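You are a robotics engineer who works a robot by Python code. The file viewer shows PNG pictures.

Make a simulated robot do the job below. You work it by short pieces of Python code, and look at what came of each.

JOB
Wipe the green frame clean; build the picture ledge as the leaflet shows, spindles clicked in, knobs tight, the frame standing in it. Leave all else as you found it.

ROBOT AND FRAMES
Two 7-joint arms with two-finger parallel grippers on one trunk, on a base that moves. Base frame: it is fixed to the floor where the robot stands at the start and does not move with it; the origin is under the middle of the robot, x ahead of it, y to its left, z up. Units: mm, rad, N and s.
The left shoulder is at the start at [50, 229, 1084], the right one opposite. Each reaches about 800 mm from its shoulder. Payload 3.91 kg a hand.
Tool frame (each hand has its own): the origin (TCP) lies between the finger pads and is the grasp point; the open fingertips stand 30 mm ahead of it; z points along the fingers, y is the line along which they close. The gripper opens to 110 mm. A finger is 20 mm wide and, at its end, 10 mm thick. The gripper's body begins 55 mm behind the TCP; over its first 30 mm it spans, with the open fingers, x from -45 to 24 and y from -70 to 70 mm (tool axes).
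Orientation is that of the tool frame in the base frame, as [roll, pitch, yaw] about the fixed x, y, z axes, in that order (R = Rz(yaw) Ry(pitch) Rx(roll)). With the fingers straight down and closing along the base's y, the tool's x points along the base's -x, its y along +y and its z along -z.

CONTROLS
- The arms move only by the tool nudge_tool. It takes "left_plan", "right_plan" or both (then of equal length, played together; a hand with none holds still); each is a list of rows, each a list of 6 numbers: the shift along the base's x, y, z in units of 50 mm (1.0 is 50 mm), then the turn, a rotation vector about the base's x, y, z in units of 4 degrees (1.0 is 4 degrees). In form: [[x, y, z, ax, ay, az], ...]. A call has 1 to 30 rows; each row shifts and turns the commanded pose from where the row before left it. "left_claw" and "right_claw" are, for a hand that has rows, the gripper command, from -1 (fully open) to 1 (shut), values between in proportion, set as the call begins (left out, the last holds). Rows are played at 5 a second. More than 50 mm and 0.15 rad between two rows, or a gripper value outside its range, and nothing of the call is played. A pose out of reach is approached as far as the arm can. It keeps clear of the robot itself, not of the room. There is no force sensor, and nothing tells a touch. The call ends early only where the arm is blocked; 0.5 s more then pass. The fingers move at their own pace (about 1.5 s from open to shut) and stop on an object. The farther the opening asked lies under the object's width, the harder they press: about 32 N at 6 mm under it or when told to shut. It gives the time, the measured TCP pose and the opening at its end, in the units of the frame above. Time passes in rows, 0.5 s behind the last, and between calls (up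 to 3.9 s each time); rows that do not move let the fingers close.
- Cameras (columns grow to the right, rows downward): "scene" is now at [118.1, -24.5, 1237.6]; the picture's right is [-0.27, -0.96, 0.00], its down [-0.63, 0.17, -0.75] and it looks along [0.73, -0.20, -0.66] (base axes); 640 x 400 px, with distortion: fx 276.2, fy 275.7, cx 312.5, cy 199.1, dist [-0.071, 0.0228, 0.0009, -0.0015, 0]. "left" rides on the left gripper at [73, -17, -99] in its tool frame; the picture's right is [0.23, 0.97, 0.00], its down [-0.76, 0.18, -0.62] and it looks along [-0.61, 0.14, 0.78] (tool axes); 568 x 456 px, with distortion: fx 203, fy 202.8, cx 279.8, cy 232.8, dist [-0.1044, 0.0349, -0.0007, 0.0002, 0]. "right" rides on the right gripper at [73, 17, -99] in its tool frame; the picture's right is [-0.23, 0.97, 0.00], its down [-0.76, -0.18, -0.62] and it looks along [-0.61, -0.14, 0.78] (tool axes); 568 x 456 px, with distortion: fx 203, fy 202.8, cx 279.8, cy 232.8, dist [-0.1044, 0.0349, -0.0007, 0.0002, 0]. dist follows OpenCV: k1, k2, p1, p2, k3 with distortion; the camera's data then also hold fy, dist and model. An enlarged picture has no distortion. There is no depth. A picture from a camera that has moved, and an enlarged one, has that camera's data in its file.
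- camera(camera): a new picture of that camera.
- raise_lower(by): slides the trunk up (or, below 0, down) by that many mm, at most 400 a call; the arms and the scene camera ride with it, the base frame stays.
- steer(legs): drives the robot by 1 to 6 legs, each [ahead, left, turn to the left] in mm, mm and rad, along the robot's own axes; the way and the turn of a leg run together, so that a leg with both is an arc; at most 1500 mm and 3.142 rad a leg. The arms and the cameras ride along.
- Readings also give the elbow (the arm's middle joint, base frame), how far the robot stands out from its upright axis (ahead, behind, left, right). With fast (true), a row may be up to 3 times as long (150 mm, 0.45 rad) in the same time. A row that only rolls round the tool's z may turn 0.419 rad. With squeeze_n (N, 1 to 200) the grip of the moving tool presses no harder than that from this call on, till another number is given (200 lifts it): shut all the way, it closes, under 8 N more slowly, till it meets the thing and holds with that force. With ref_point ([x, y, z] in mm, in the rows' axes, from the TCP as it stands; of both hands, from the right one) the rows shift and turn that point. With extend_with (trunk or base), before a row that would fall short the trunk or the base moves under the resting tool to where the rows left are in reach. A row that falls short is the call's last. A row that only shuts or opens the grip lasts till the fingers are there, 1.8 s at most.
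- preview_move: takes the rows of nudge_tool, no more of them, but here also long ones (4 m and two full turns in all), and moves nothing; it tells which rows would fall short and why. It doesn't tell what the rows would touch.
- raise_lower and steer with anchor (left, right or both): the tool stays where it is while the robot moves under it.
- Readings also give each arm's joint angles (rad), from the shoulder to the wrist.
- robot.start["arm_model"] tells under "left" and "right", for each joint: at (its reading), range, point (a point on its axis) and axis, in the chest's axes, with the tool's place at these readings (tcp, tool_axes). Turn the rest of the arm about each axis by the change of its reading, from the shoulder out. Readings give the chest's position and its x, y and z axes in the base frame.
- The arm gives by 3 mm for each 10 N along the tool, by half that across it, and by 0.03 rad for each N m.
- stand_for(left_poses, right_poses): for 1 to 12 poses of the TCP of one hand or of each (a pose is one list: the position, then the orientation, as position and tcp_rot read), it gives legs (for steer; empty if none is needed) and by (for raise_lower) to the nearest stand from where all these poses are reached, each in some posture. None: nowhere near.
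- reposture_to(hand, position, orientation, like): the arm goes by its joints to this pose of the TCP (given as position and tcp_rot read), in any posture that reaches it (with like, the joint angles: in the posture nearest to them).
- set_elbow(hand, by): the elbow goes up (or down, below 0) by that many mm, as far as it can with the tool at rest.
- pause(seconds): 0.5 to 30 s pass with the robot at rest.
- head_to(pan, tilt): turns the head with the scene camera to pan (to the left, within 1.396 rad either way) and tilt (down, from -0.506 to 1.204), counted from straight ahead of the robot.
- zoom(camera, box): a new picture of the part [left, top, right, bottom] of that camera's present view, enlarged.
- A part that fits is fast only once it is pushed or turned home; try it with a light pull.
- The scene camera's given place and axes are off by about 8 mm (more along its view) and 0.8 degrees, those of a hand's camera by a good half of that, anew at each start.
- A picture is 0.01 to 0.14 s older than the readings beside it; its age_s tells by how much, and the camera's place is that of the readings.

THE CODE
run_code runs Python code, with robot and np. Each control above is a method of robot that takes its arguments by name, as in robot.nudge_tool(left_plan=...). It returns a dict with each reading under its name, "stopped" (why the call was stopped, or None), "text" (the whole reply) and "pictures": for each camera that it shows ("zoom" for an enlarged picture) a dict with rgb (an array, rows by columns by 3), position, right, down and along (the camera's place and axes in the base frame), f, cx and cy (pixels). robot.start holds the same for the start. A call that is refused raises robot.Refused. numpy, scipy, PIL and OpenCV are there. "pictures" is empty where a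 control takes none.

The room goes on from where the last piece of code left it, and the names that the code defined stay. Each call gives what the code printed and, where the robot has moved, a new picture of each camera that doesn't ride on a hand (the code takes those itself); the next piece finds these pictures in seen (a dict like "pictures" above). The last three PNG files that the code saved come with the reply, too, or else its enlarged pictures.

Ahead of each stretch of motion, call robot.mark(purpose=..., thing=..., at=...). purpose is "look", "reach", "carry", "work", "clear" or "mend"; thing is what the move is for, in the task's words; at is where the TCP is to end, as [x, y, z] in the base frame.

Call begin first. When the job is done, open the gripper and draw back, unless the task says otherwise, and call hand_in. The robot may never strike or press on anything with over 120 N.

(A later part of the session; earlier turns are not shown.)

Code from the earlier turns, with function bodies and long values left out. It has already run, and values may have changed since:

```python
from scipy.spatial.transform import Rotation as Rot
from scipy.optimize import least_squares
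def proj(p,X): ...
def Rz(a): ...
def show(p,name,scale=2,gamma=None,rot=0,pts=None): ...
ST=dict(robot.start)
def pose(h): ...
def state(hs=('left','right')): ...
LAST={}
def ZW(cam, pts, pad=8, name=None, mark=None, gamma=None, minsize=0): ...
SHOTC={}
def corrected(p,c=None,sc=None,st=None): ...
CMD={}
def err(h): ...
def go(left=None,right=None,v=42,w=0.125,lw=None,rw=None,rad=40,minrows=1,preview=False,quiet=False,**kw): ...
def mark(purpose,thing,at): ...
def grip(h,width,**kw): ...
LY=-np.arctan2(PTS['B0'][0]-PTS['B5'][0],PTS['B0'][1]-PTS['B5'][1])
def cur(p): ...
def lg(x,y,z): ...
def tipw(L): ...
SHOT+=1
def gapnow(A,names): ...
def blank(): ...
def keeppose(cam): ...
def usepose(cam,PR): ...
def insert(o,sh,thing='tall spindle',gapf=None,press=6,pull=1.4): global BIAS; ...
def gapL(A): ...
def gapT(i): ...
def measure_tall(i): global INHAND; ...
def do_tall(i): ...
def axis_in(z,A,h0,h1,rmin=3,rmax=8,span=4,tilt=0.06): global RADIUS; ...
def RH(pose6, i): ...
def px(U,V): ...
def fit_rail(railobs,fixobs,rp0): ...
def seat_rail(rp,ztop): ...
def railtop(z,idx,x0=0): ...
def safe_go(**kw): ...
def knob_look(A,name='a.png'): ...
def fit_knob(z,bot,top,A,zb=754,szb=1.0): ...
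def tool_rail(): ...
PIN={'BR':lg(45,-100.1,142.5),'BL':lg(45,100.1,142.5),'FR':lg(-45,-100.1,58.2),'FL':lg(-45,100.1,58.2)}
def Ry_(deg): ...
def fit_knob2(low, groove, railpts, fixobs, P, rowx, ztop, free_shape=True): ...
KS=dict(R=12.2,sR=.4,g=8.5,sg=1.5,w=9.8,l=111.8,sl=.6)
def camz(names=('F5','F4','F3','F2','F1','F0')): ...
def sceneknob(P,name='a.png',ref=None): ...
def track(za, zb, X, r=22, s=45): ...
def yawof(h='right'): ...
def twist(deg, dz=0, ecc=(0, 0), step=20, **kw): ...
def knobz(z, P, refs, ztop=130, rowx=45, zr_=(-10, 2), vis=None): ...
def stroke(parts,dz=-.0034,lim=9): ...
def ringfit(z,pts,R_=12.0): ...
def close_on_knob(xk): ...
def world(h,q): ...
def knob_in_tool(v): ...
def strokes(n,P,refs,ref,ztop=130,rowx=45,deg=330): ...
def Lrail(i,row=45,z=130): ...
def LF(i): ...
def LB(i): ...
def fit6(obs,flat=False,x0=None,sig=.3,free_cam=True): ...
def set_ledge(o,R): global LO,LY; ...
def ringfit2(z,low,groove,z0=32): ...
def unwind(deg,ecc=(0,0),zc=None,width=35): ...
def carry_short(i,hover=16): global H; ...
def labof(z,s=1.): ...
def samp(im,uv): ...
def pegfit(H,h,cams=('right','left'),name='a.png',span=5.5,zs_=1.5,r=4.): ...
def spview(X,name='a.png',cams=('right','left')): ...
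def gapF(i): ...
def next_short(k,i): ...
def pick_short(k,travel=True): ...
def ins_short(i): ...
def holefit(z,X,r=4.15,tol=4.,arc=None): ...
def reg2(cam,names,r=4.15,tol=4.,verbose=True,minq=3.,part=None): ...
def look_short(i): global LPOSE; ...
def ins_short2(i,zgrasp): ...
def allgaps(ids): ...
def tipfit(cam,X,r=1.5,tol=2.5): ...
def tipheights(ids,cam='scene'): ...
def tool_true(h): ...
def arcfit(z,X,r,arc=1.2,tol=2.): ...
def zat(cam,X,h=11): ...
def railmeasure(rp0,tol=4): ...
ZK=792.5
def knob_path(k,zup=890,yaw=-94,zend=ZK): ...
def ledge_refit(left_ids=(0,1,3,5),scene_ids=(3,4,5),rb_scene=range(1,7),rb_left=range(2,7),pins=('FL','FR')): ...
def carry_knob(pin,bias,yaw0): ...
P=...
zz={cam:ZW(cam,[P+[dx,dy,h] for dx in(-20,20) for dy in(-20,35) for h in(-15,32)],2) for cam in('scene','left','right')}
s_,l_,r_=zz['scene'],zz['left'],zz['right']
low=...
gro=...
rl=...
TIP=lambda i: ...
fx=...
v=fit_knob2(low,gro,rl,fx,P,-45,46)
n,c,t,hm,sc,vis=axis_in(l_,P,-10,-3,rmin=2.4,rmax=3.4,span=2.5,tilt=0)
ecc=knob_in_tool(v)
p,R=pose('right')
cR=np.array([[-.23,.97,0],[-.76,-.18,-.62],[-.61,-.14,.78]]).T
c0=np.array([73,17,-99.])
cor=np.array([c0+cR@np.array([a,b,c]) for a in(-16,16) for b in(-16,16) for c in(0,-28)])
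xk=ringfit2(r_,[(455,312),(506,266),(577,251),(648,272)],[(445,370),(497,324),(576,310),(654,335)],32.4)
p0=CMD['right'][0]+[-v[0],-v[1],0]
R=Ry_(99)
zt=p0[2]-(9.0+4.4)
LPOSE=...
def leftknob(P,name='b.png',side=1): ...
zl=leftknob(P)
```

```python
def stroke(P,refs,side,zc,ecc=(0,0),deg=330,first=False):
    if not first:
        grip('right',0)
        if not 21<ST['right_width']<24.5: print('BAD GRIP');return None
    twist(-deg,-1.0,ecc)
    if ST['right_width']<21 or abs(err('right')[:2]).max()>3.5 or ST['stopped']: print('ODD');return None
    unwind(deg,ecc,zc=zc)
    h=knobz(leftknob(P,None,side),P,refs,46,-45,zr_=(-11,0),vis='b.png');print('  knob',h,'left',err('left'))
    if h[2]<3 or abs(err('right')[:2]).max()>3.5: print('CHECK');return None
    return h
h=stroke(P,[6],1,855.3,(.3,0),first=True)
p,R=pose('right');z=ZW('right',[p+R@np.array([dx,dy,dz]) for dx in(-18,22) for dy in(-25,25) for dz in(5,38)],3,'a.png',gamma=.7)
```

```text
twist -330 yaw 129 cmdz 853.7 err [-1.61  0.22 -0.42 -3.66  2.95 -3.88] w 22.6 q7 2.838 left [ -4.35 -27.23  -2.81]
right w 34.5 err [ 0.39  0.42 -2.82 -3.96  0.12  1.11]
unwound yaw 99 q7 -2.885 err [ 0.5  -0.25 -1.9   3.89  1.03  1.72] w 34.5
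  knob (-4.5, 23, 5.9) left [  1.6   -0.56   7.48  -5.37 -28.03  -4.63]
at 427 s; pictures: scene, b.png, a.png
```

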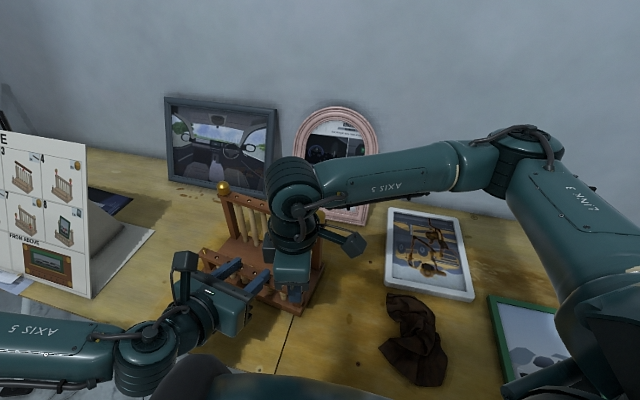

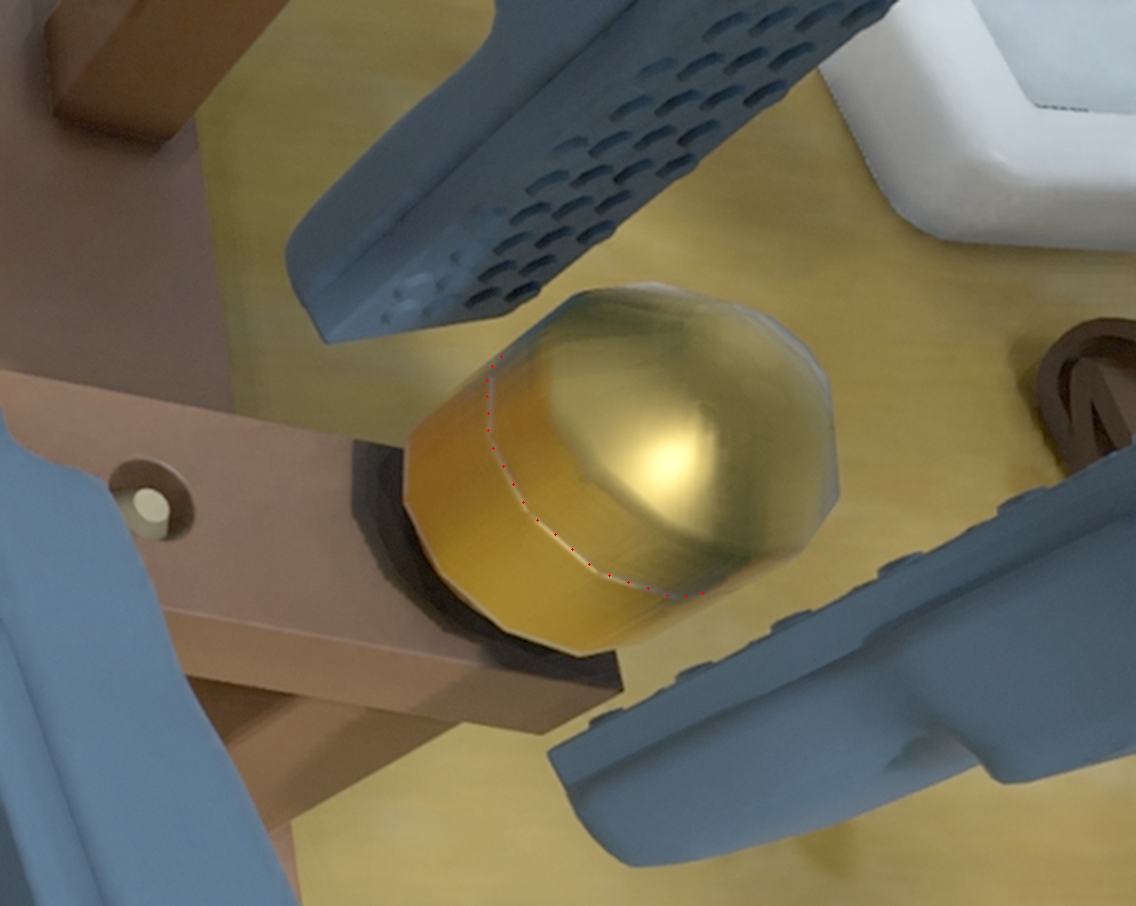

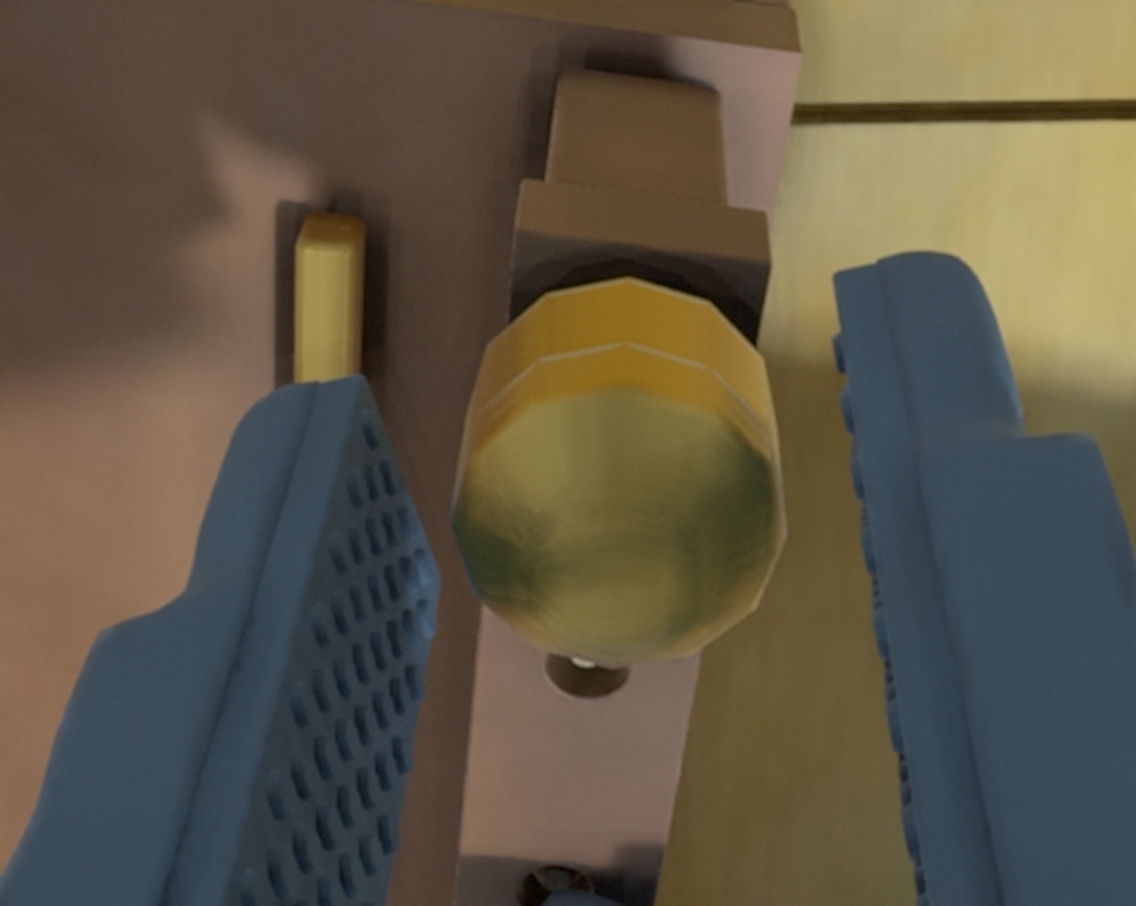

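```python
for zc in (854.6,854.0,853.6):
    h=stroke(P,[6],1,zc)
    if h is None: break
```

```text
right w 22.7 err [ 0.4  -0.25 -2.4   3.89  1.03  1.72]
twist -330 yaw 129 cmdz 854.3 err [-1.2   1.25 -4.3  -4.3   3.72 -0.88] w 22.6 q7 2.833 left [ -4.35 -27.23  -2.81]
right w 34.5 err [-0.9   0.65 -3.6  -1.78  0.61  2.12]
unwound yaw 99 q7 -2.882 err [ 0.2   1.55 -3.7   3.21 -1.1   3.71] w 34.5
  knob (-5.45, 24, 5.9) left [  1.5   -0.56   7.48  -4.56 -28.21  -2.81]
right w 23.0 err [-0.1   1.15 -4.1   3.53 -3.07  5.71]
twist -330 yaw 129 cmdz 853.6 err [-1.4   0.65 -3.6  -2.12  4.2   1.12] w 22.9 q7 2.827 left [ -5.37 -28.03  -4.63]
right w 35.0 err [ 0.1   0.45 -3.6   1.33 -4.83 -0.88]
unwound yaw 99 q7 -2.883 err [ 0.1   0.45 -4.5   0.58  2.72  0.72] w 35.0
  knob (-6.35, 24, 6.1) left [  1.5   -0.66   7.48  -4.56 -28.21  -2.81]
right w 22.7 err [-0.1   0.35 -5.    1.4  -2.4   2.72]
twist -330 yaw 129 cmdz 853.0 err [-0.5  -0.35 -3.   -2.56 -0.02  2.12] w 22.7 q7 2.831 left [ -4.35 -27.23  -2.81]
right w 34.6 err [-0.7   1.15 -4.4  -2.56 -0.02  0.12]
unwound yaw 99 q7 -2.882 err [ 0.3   0.55 -4.6   5.51 -2.76  3.71] w 34.6
  knob (-7.3, 25, 5.7) left [  1.6   -0.56   7.48  -4.56 -28.21  -2.81]
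at 454 s; pictures: scene, b.png
```

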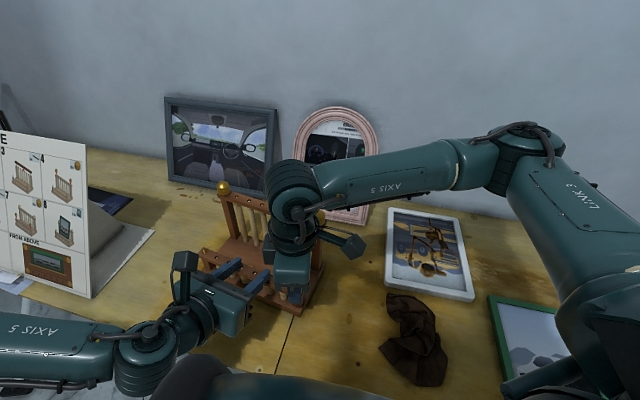

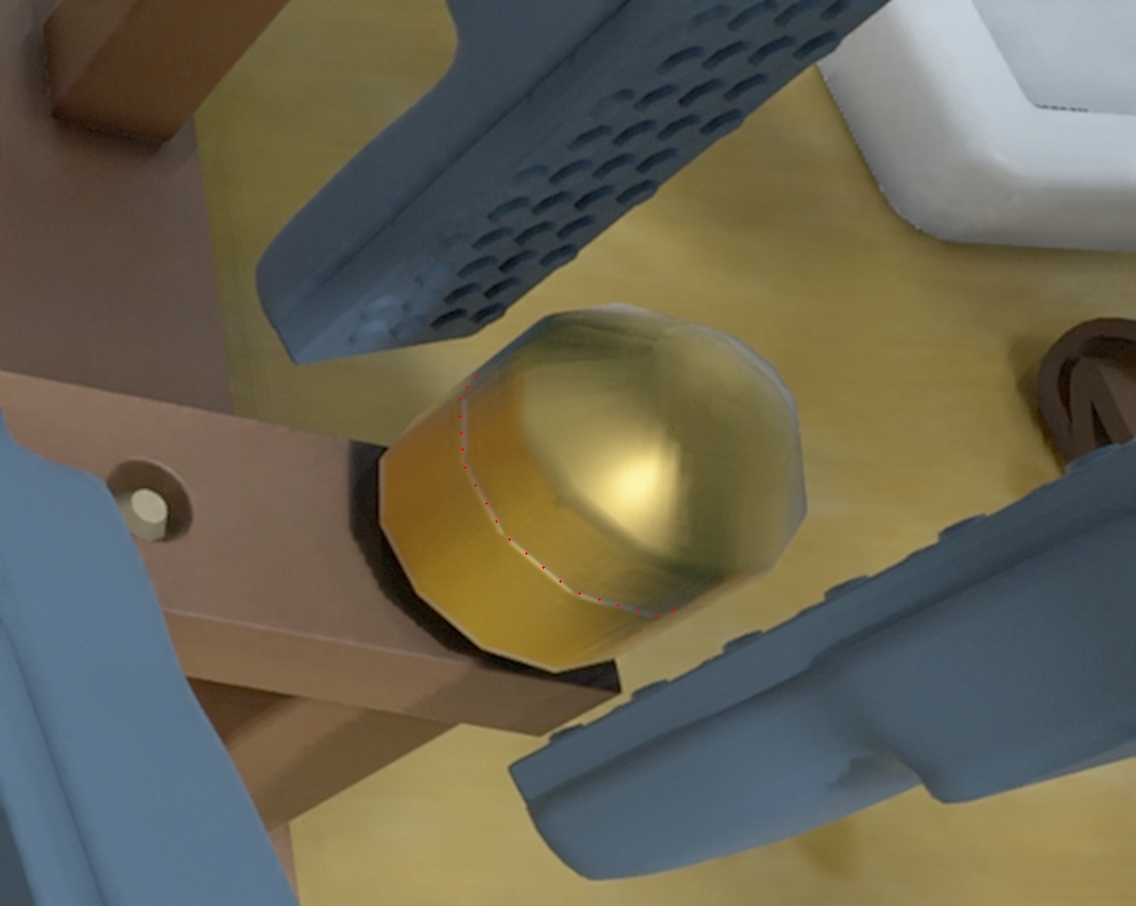

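```python
grip('right',0)
if 21<ST['right_width']<24.5:
    twist(-195,-.3)
    print(knobz(leftknob(P,None),P,[6],46,-45,zr_=(-11,0),vis='b.png'))
```

```text
right w 22.5 err [-1.5   1.25 -5.9  -3.54 -3.19  1.72]
twist -195 yaw -96 cmdz 853.3 err [-1.    1.75 -5.9   0.36  3.57  6.92] w 22.8 q7 0.492 left [ -5.37 -28.03  -4.63]
(-7.55, 4, 3.7)
at 457 s; pictures: scene, b.png
```

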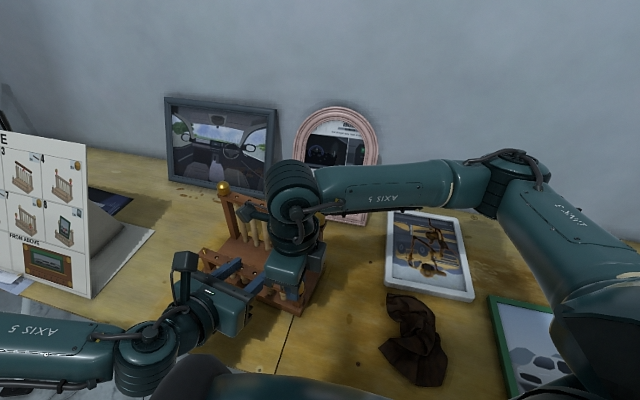

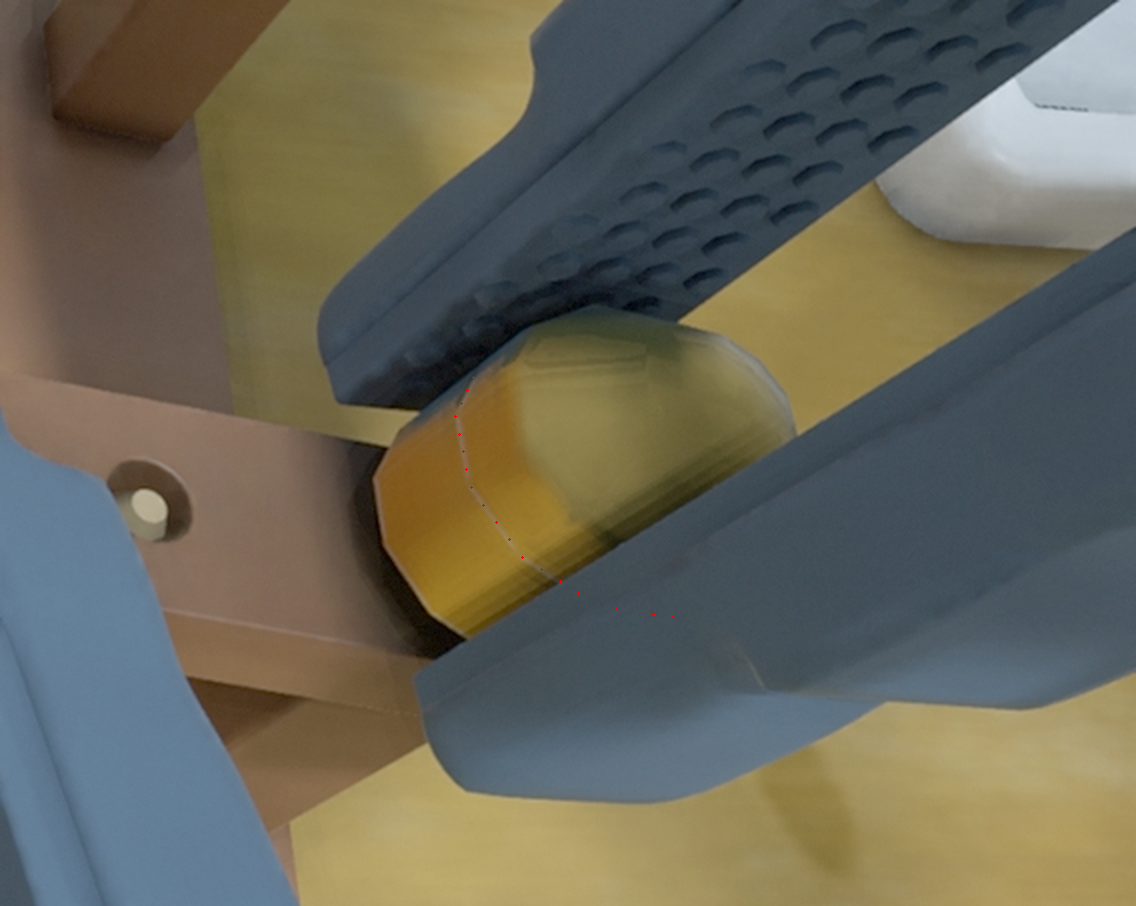

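```python
twist(-40,1.0,step=12)
print(knobz(leftknob(P,None),P,[6],46,-45,zr_=(-11,0),vis='b.png'))
```

```text
twist -40 yaw -136 cmdz 854.3 err [ 0.7   0.95 -6.   -1.86 -1.81 11.06] w 22.8 q7 1.185 left [ -4.35 -27.23  -2.81]
(-7.0, 9, 1.2)
at 458 s; pictures: scene, b.png
```

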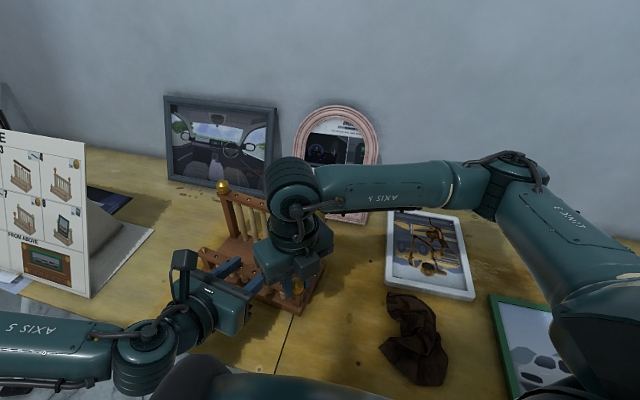

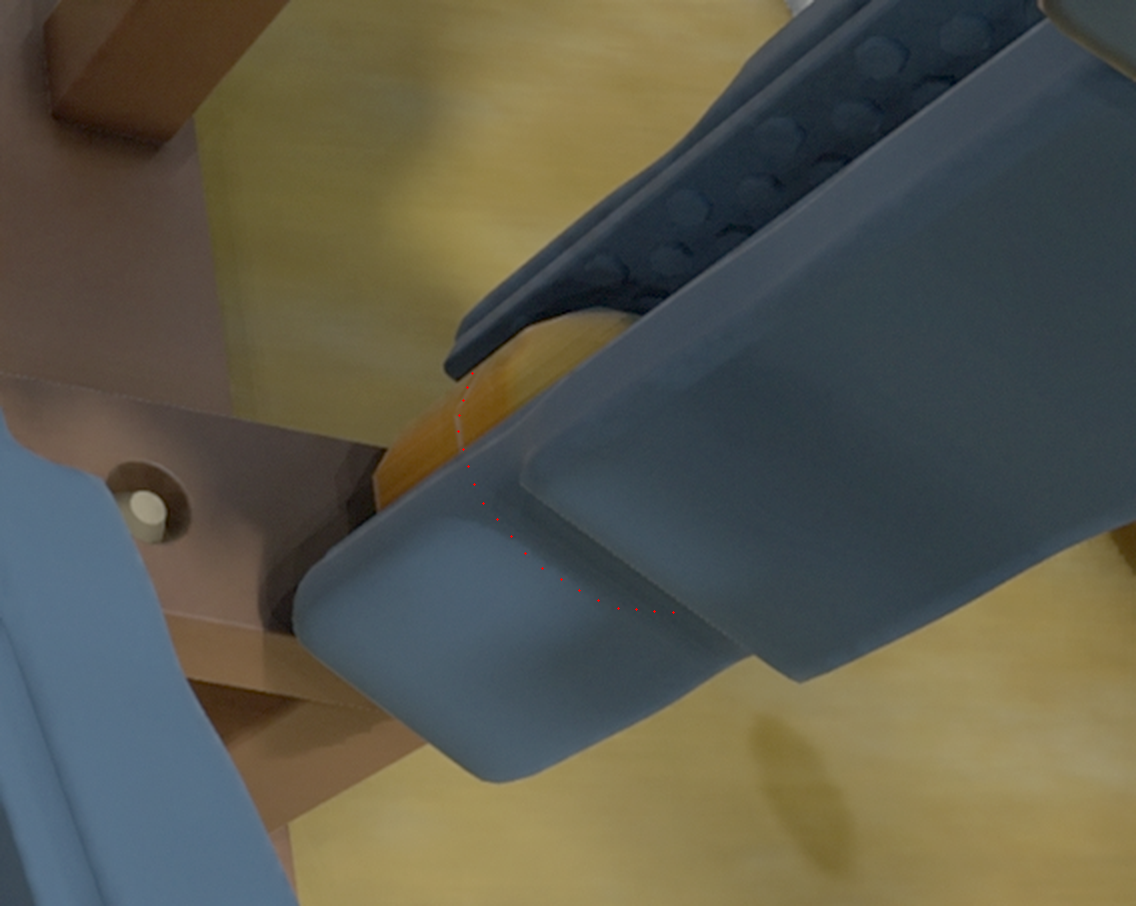

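```python
mark('clear','knob',CMD['right'][0]+[0,0,40]);grip('right',38)
wp=knob_path(3,zup=895,zend=818)[:-1];wp[-1]=(np.r_[wp[-1][0][:2],822],wp[-1][1]);mark('reach','knob',np.r_[wp[-1][0][:2],ZK])
safe_go(right=wp,v=44);state()
print('FR',knobz(leftknob(P,None),P,[6],46,-45,zr_=(-11,0),vis='b.png'))
p,R=pose('right');z=ZW('right',[p+R@np.array([dx,dy,dz]) for dx in(-18,22) for dy in(-25,25) for dz in(30,68)],3,'a.png',gamma=.7)
```

```text
right w 37.5 err [ 0.1   2.65 -5.4  -1.17 -2.52  0.05]
right N 22 [480.0, -718.5, 816.2] err [-0.22  1.89 -5.8   2.88 -1.8   2.01] w 37.5
left [584.6, 130.2, 837.1] [-3.138, -1.163, -0.217] w 50.1 q [1.37, 0.606, -2.066, 2.276, -0.255, -1.044, -1.414] el [333.7, 435.9, 1021.3]
right [480.0, -718.5, 816.2] [3.14, -0.003, 1.503] w 37.5 q [1.473, 2.468, -1.861, 1.346, -1.407, 1.25, -2.194] el [272.9, -523.1, 1097.0]
t 463.9 chest [234.8, -52.7, 1081.3] [235.7, -48.7, 0.469]
FR (-7.8, 0, 6.5)
at 464 s; pictures: scene, b.png, a.png
```

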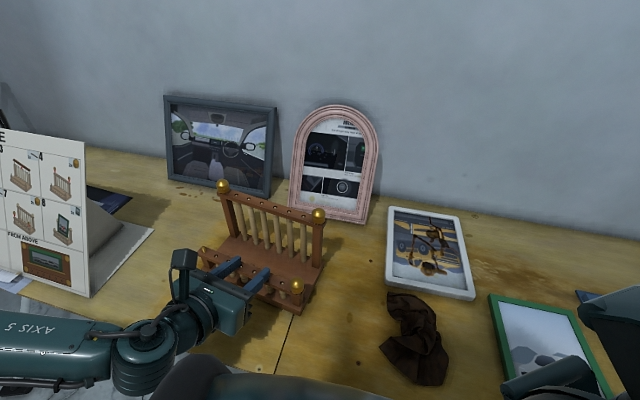

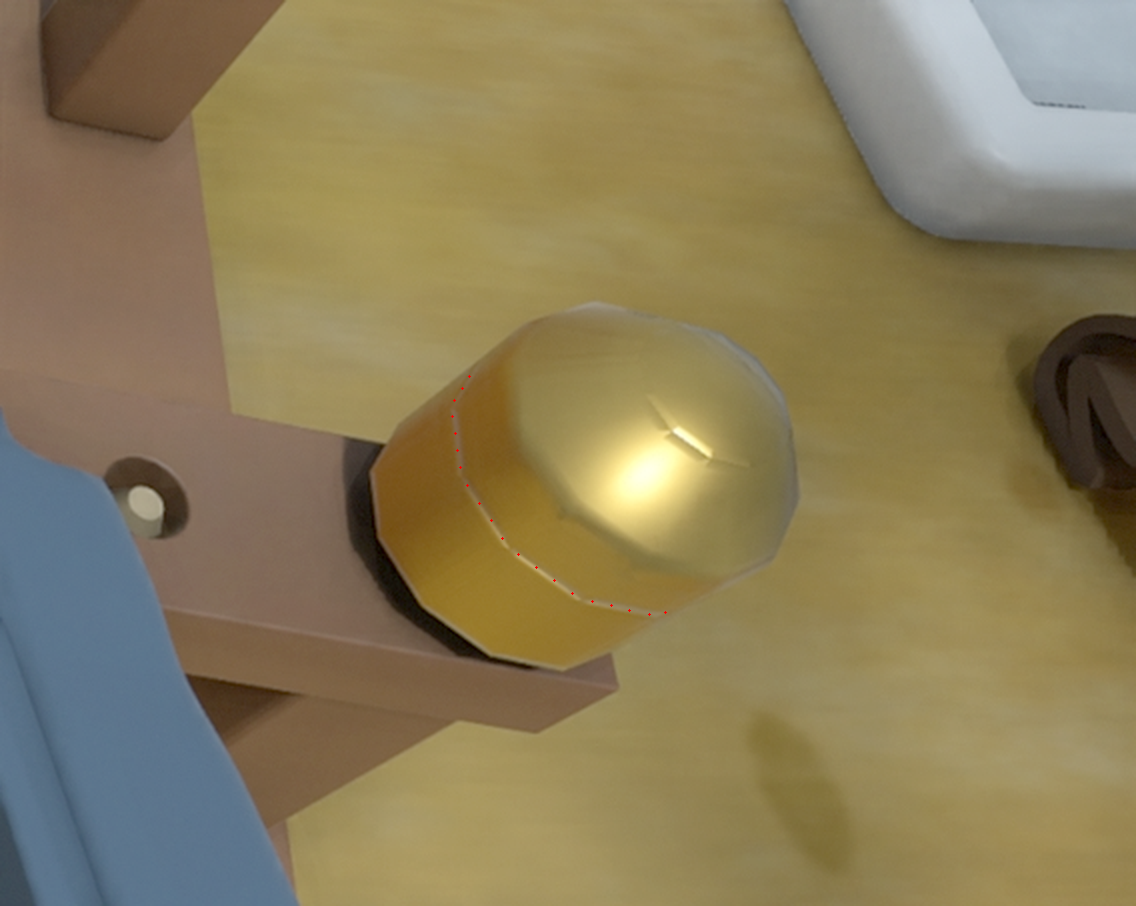

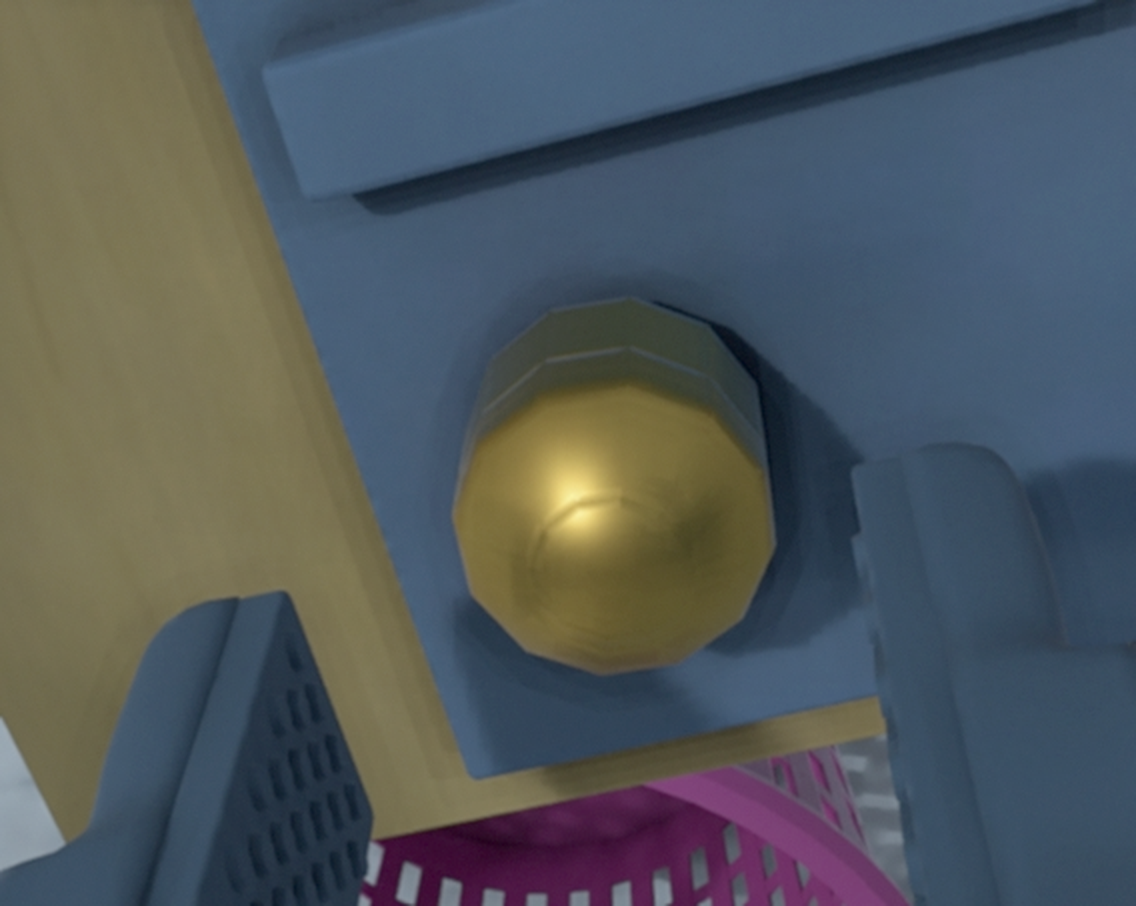

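```python
xk=ringfit2(z,[(489,362),(550,312),(631,297),(708,322),(758,378)],[(483,410),(545,362),(630,349),(712,378),(762,437)],58.6)
CMD['right']=(CMD['right'][0]+[0,1.2,-3.3],CMD['right'][1])
p,R=CMD['right'];a=(np.degrees(xk[3])%30)-15;g=p+R@np.array([xk[0],xk[1],0]);g[2]=p[2]-(xk[2]-32.6);print(g)
go(right=[(np.r_[g[:2],812],R@Rz(np.radians(a)),3),(g,R@Rz(np.radians(a)))],v=10,rw=32);grip('right',0)
p,R=pose('right');z=ZW('right',[p+R@np.array([dx,dy,dz]) for dx in(-18,22) for dy in(-25,25) for dz in(5,38)],3,'a.png',gamma=.7)
cp=keeppose('left')[0];print('left cam local',(cp-LO)@Rz(LY),PIN['FL'])
```

```text
knob in tool [-0.91  0.62 57.56] vertex angle 18.0 cost 8.7
[ 480.78 -720.15  793.74]
right N 5 [480.5, -721.4, 792.8] err [-0.28 -1.25 -0.94  5.65 -3.28  7.95] w 31.7
right w 22.7 err [ 1.12 -0.05 -1.34  1.3   2.46  6.96]
left cam local [-129.52    7.55  174.  ] [628.64 233.83 825.82]
at 466 s; pictures: scene, a.png
```

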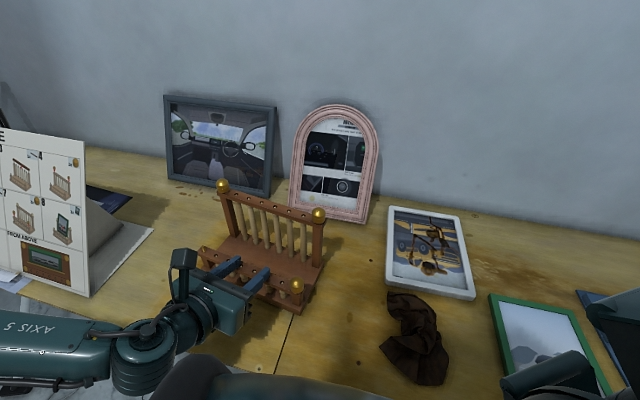

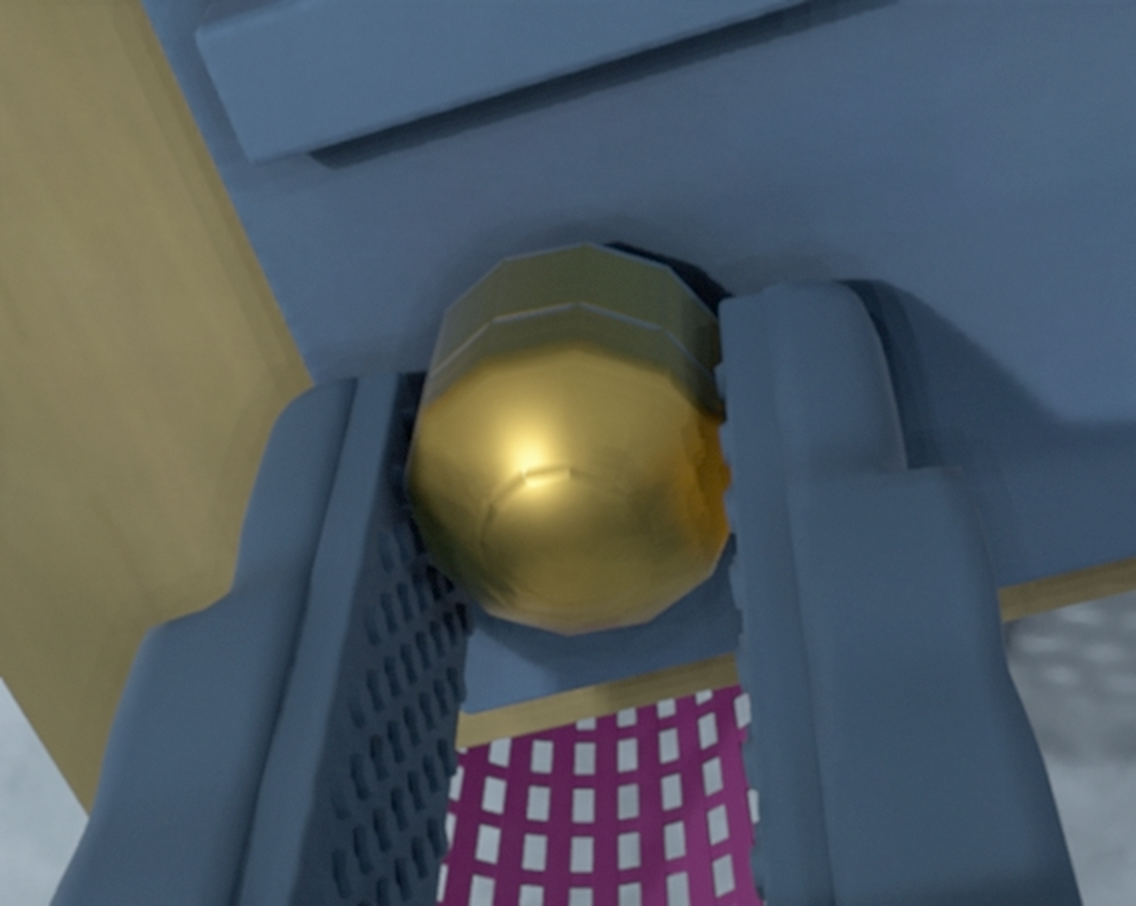

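```python
xk=ringfit2(z,[(446,311),(503,260),(587,244),(668,264)],[(433,371),(496,319),(580,305),(664,328)],34.8)
def campts(h,p,R):
    s=1 if h=='right' else -1
    cR=np.array([[-.23*s,.97,0],[-.76,-.18*s,-.62],[-.61,-.14*s,.78]]).T;c0=np.array([73,17*s,-99.]);g=np.linspace(-11.5,11.5,7)
    return p+np.array([c0+cR@np.array([a,b,c-11.5]) for a in g for b in g for c in g])@R.T
from scipy.spatial.distance import cdist
pl0,Rl0=pose('left');A_=campts('left',pl0,Rl0)
for pin in('FR','FL'):
    print(pin,min(cdist(A_,campts('right',PIN[pin]+[0,0,dz],Ry_(y))).min() for y in range(0,360,3) for dz in(24,30)))
```

```text
knob in tool [ 1.49 -2.22 34.99] vertex angle 16.4 cost 6.1
FR 24.27559526930273
FL 13.434453294505422
at 466 s; pictures: none, as the robot has not moved
```

```python
r=robot.camera(camera='right');print([k for k in r if k!='pictures'][:12]);print(ST['right_position'],r.get('right_position'))
def refresh():
    r=robot.camera(camera='right');ST.update({k:v for k,v in r.items() if k not in('pictures','stopped','text')})
refresh()
xk=ringfit2(z,[(446,311),(503,260),(587,244),(668,264)],[(433,371),(496,319),(580,305),(664,328)],34.8);print(err('right'))
```

```text
['stopped', 'text', 'taken']
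[481.9, -720.2, 792.4] None
knob in tool [ 1.49 -2.22 34.99] vertex angle 16.4 cost 6.1
[ 1.12 -0.05 -1.34  1.3   2.46  6.96]
at 466 s; pictures: none, as the robot has not moved
```

```python
print(robot.start['pictures'].keys())
def campose(p_):
    Rm=np.array([p_['right'],p_['down'],p_['along']],float).T;U_,_,Vt=np.linalg.svd(Rm);return np.array(p_['position'],float),U_@Vt
for nm,zz_ in (('now',z),('r_',r_),('left',l_)):
    h=zz_['cam'];p,R=zz_['pose'][h];cp,cRw=campose(LAST[h] if nm=='now' else zz_);print(nm,R.T@(cp-p),np.round(Rot.from_matrix(R.T@cRw).as_rotvec(),4))
print(z['position'],LAST['right']['position'],z['f'],z['cx'],z['cy'],LAST['right']['shot'],SHOT,SHOTC.get(z['shot']))
```

```text
dict_keys(['scene', 'right', 'left'])
now [ 73.16  16.18 -99.37] [-0.48 -0.6   1.73]
r_ [ 73.15  18.28 -97.62] [-0.48 -0.6   1.72]
left [ 72.08 -15.48 -98.65] [-0.57 -0.45  1.29]
[ 506.6 -649.5  891.8] [ 506.6 -649.5  891.8] 948.0 321.5 371.9 right230 230 None
at 466 s; pictures: none, as the robot has not moved
```

```python
cRn=np.array([[-.23,.97,0],[-.76,-.18,-.62],[-.61,-.14,.78]]).T;U_,_,Vt=np.linalg.svd(cRn);cRn=U_@Vt
def ringfit3(z,low,groove,z0=33):
    cp,cRw=campose(z);R=cRw@cRn.T;p=cp-R@np.array([73,17,-99.]);q=cur(z)
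    def res(x):
        th=x[3]+np.arange(12)*np.pi/6;r=[]
        for pts,h in ((low,0),(groove,KS['g'])):
            m=proj(q,p+np.c_[x[0]+12*np.cos(th),x[1]+12*np.sin(th),0*th+x[2]-h]@R.T)
            r+=[(m-px(U,V))[np.linalg.norm(m-px(U,V),axis=1).argmin()] for U,V in pts]
        return np.concatenate(r+[[(x[2]-z0)/.7]])
    b=min((least_squares(res,[0,0,z0,a]) for a in np.radians([0,10,20])),key=lambda s:s.cost)
    print('knob in tool',b.x[:3],'vertex angle %.1f'%(np.degrees(b.x[3])%30),'cost %.1f'%b.cost);return b.x
x1=ringfit3(r_,[(455,312),(506,266),(577,251),(648,272)],[(445,370),(497,324),(576,310),(654,335)],32.6)
x2=ringfit3(z,[(446,311),(503,260),(587,244),(668,264)],[(433,371),(496,319),(580,305),(664,328)],34.8)
```

```text
knob in tool [-0.5  -1.16 31.91] vertex angle 16.6 cost 7.4
knob in tool [ 1.23 -1.06 35.02] vertex angle 16.4 cost 6.7
at 466 s; pictures: none, as the robot has not moved
```

```python
P=PIN['FL'];p=CMD['right'][0];ys=yawof();yaw0=85;ec=np.array([1.7,0]);a=P[:2]+[1.1,-.35]-(Ry_(yaw0)@np.r_[1.5,0,0])[:2];zh=870.3
mark('carry','knob',[a[0],a[1],zh]);f=lambda t:Ry_(ys+t*(yaw0-ys))
wp=[([p[0]+3,p[1],850],None,30),([670,-500,880],f(.15),100),([645,-210,897],f(.65),60),(lg(-33,-140,135),f(.97),40),(lg(-32,40,135),f(1),30),([a[0],a[1],900],f(1),14),([a[0],a[1],zh],f(1))]
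safe_go(right=wp,v=44,w=.135);state()
usepose('left',LPOSE)
zz={cam:ZW(cam,[P+[dx,dy,h] for dx in(-22,20) for dy in(-38,20) for h in(-18,32)],2,nm,gamma=.7) for cam,nm in (('scene','a.png'),('left','b.png'),('right','c.png'))}
```

```text
right N 35 [630.0, 233.8, 868.6] err [ 0.13 -1.17 -1.7   2.85 -1.85 -0.94] w 22.7
left [584.8, 130.3, 837.1] [-3.138, -1.163, -0.215] w 50.1 q [1.368, 0.606, -2.068, 2.274, -0.257, -1.044, -1.414] el [336.3, 438.4, 1020.3]
right [630.0, 233.8, 868.6] [-3.14, 0.003, -1.659] w 22.7 q [1.447, -0.04, -1.47, 1.175, -1.728, 1.62, -2.95] el [638.6, -65.7, 1045.3]
t 473.6 chest [233.6, -51.7, 1081.9] [235.7, -48.7, 0.469]
at 474 s; pictures: scene, a.png, b.png, c.png
```

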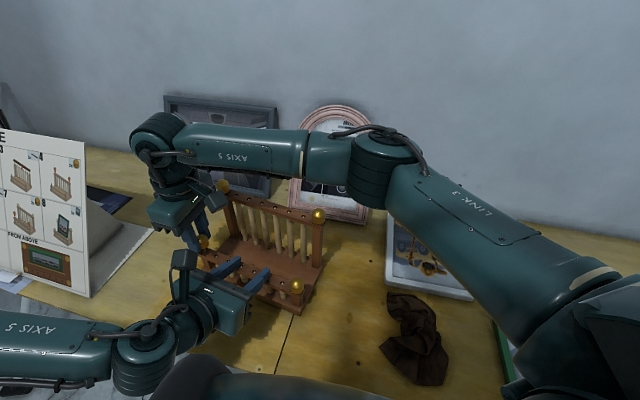

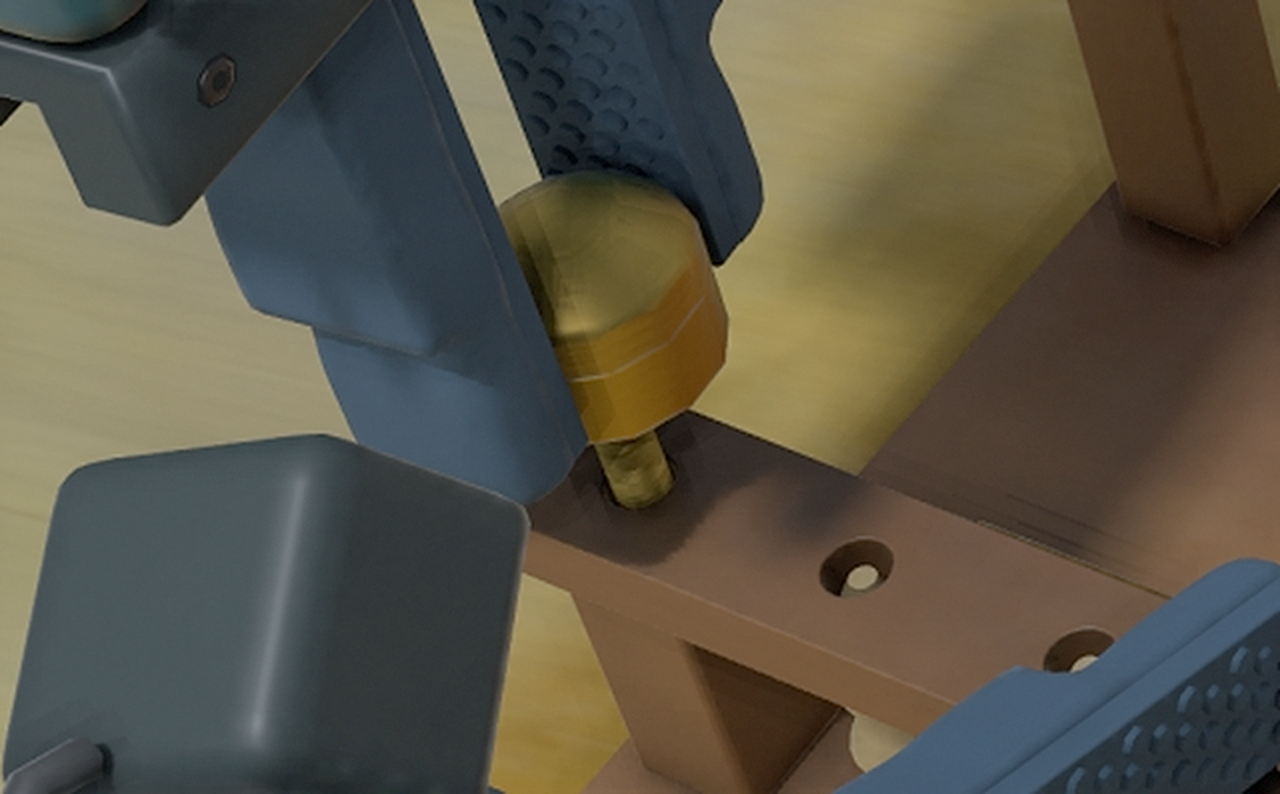

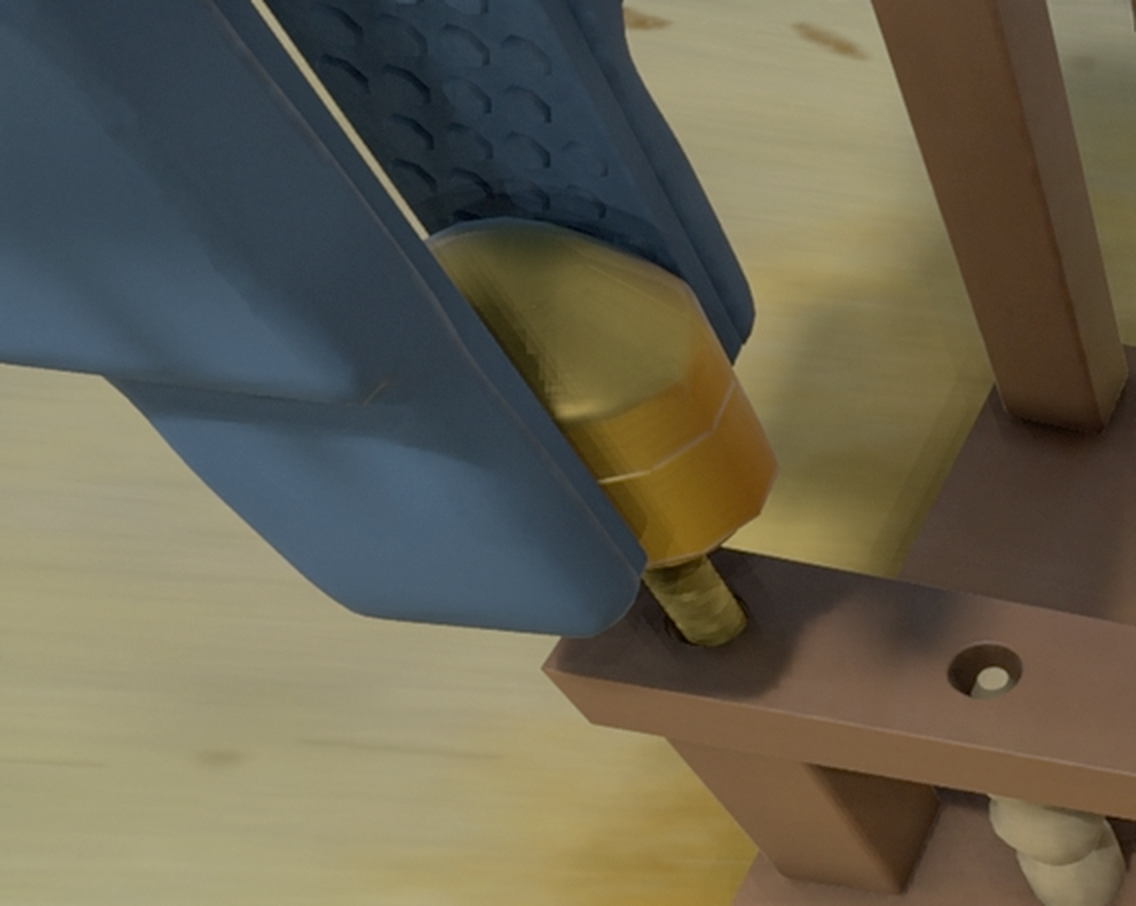

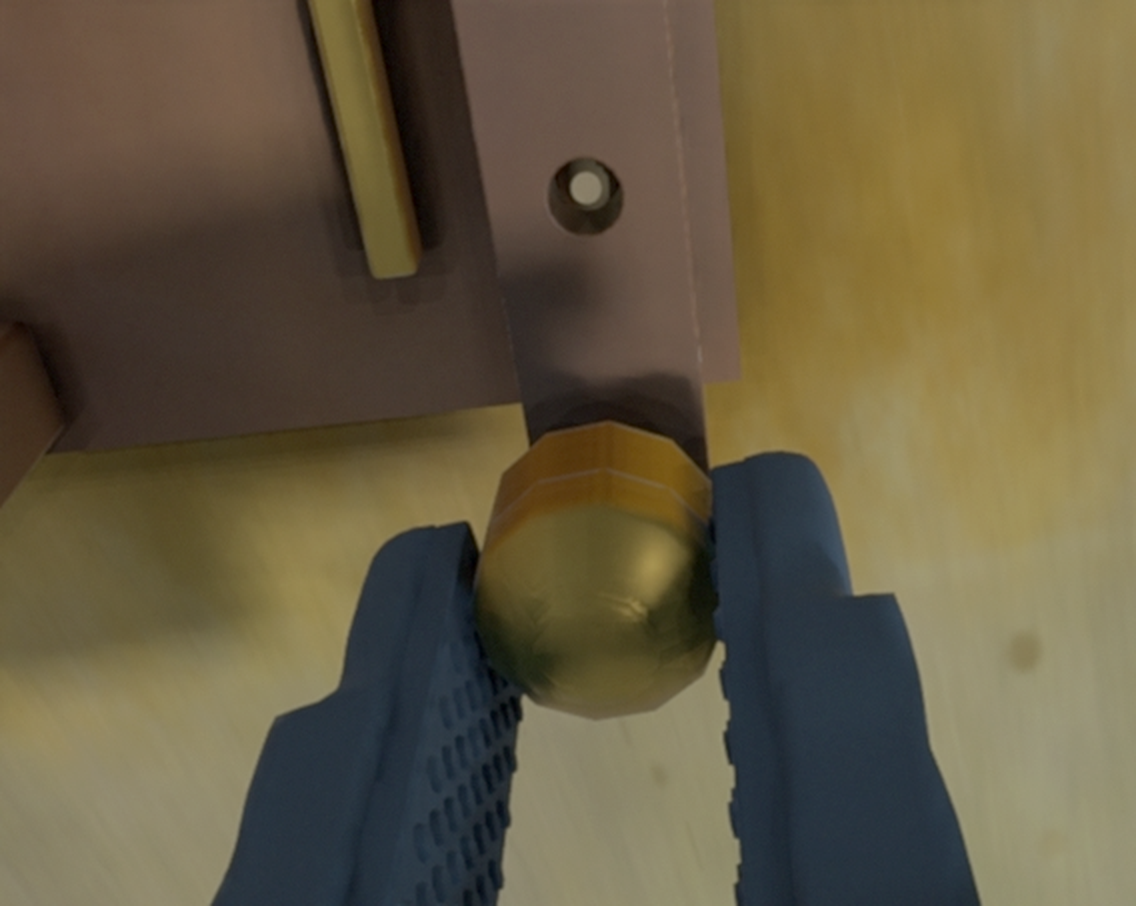

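```python
s_,l_,r_=zz['scene'],zz['left'],zz['right']
low=[(s_,*u) for u in[(729,320),(724,363),(688,407),(630,437)]]+[(l_,*u) for u in[(778,463),(760,513),(697,558)]]+[(r_,*u) for u in[(503,473),(546,434),(609,421),(671,439)]]
gro=[(s_,*u) for u in[(705,296),(667,343),(608,376)]]+[(l_,*u) for u in[(735,378),(714,430),(650,471)]]+[(r_,*u) for u in[(494,520),(539,482),(607,470),(675,489)]]
rl=[(s_,('h',1),856,567),(s_,('h',0),639,480),(l_,('c',-1,1),542,667),(l_,('h',1),985,671),(l_,('h',0),707,615),(r_,('h',1),586,195)]
fx=[(s_,TIP(0),px(862,577),.12),(l_,TIP(0),px(993,678),.12),(r_,TIP(0),px(586,188),.12)]
for cam,ids in(('left',(1,3,5)),('scene',(3,5)),('right',(1,))):
    for i in ids:
        try: z_,uv,q_=tipfit(cam,TIP(i),tol=4)
        except Exception as e: continue
        print(cam,i,q_)
        if q_>6: fx.append((z_,TIP(i),uv,.15))
v=fit_knob2(low,gro,rl,fx,P,-45,46)
for z_ in(l_,s_):
    n,c,t,hm,sc,vis=axis_in(z_,P,-10,-4,rmin=2.4,rmax=3.4,span=2.5,tilt=0);print('pin offset',n,c,sc,'knob',n@v[:3])
```

```text
left 1 7.9699025
left 3 8.049518
left 5 8.13073
scene 3 8.657202
scene 5 8.321773
right 1 7.560829
knob off [ 0.81 -1.58  8.98] sd [0.19 0.2  0.29] R 12.04 groove 10.09 ang 8.4 rail w,l 9.81514241828207 111.8046147247285 rail off [-0.01  0.32  1.  ] cost 42.2
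pin offset [-0.56  0.83  0.  ] 0.1 0.9982356665182026 knob -1.7633136307758246
pin offset [-0.68  0.73  0.  ] 0.0 0.9954689747763278 knob -1.7107498857296413
at 474 s; pictures: 1208_zoom.png, 1209_zoom.png, 1210_zoom.png
```

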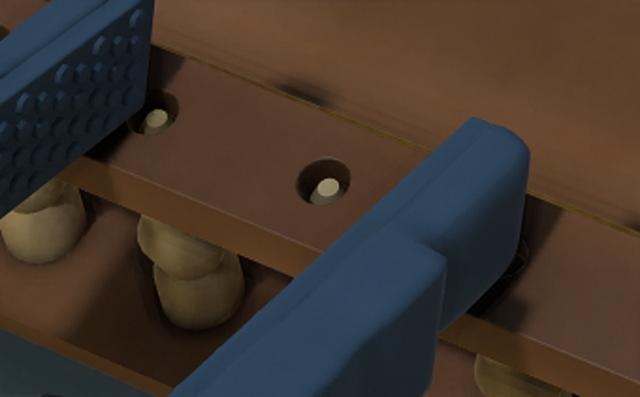

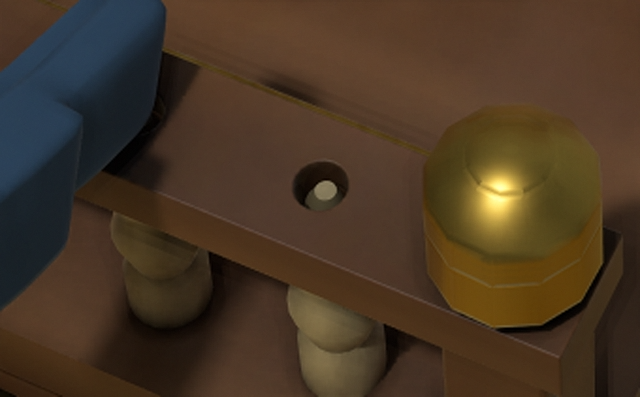

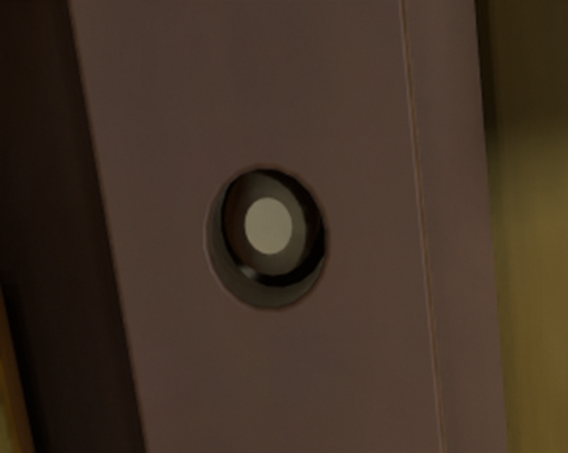

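```python
LPOSE=(corrected(l_)['position'].copy(),np.c_[corrected(l_)['right'],corrected(l_)['down'],corrected(l_)['along']])
p0=CMD['right'][0]+[-v[0],-v[1],0];R=Ry_(82);zt=p0[2]-(v[2]+3.6)
mark('work','knob (screw it tight)',[p0[0],p0[1],zt-4])
go(right=[(p0+[0,0,-2],R,1),([p0[0],p0[1],zt-1.2],R)],v=3.5,w=.1)
print(zt,ST['right_joint angles'][6])
h=knobz(leftknob(P,None,-1),P,[1],46,-45,zr_=(-11,10),vis='b.png');print(h)
rows=np.zeros((17,6));rows[:,5]=-330/17/4;print(robot.preview_move(right_plan=rows.tolist())['text'])
```

```text
right N 7 [629.9, 236.1, 857.4] err [ 0.84 -0.46  0.88  3.2  -6.09  4.41] w 22.5
857.719037256453 -2.902
(-4.3, 7, 4.0)
every row is in reach
at 475 s; pictures: scene, b.png
```

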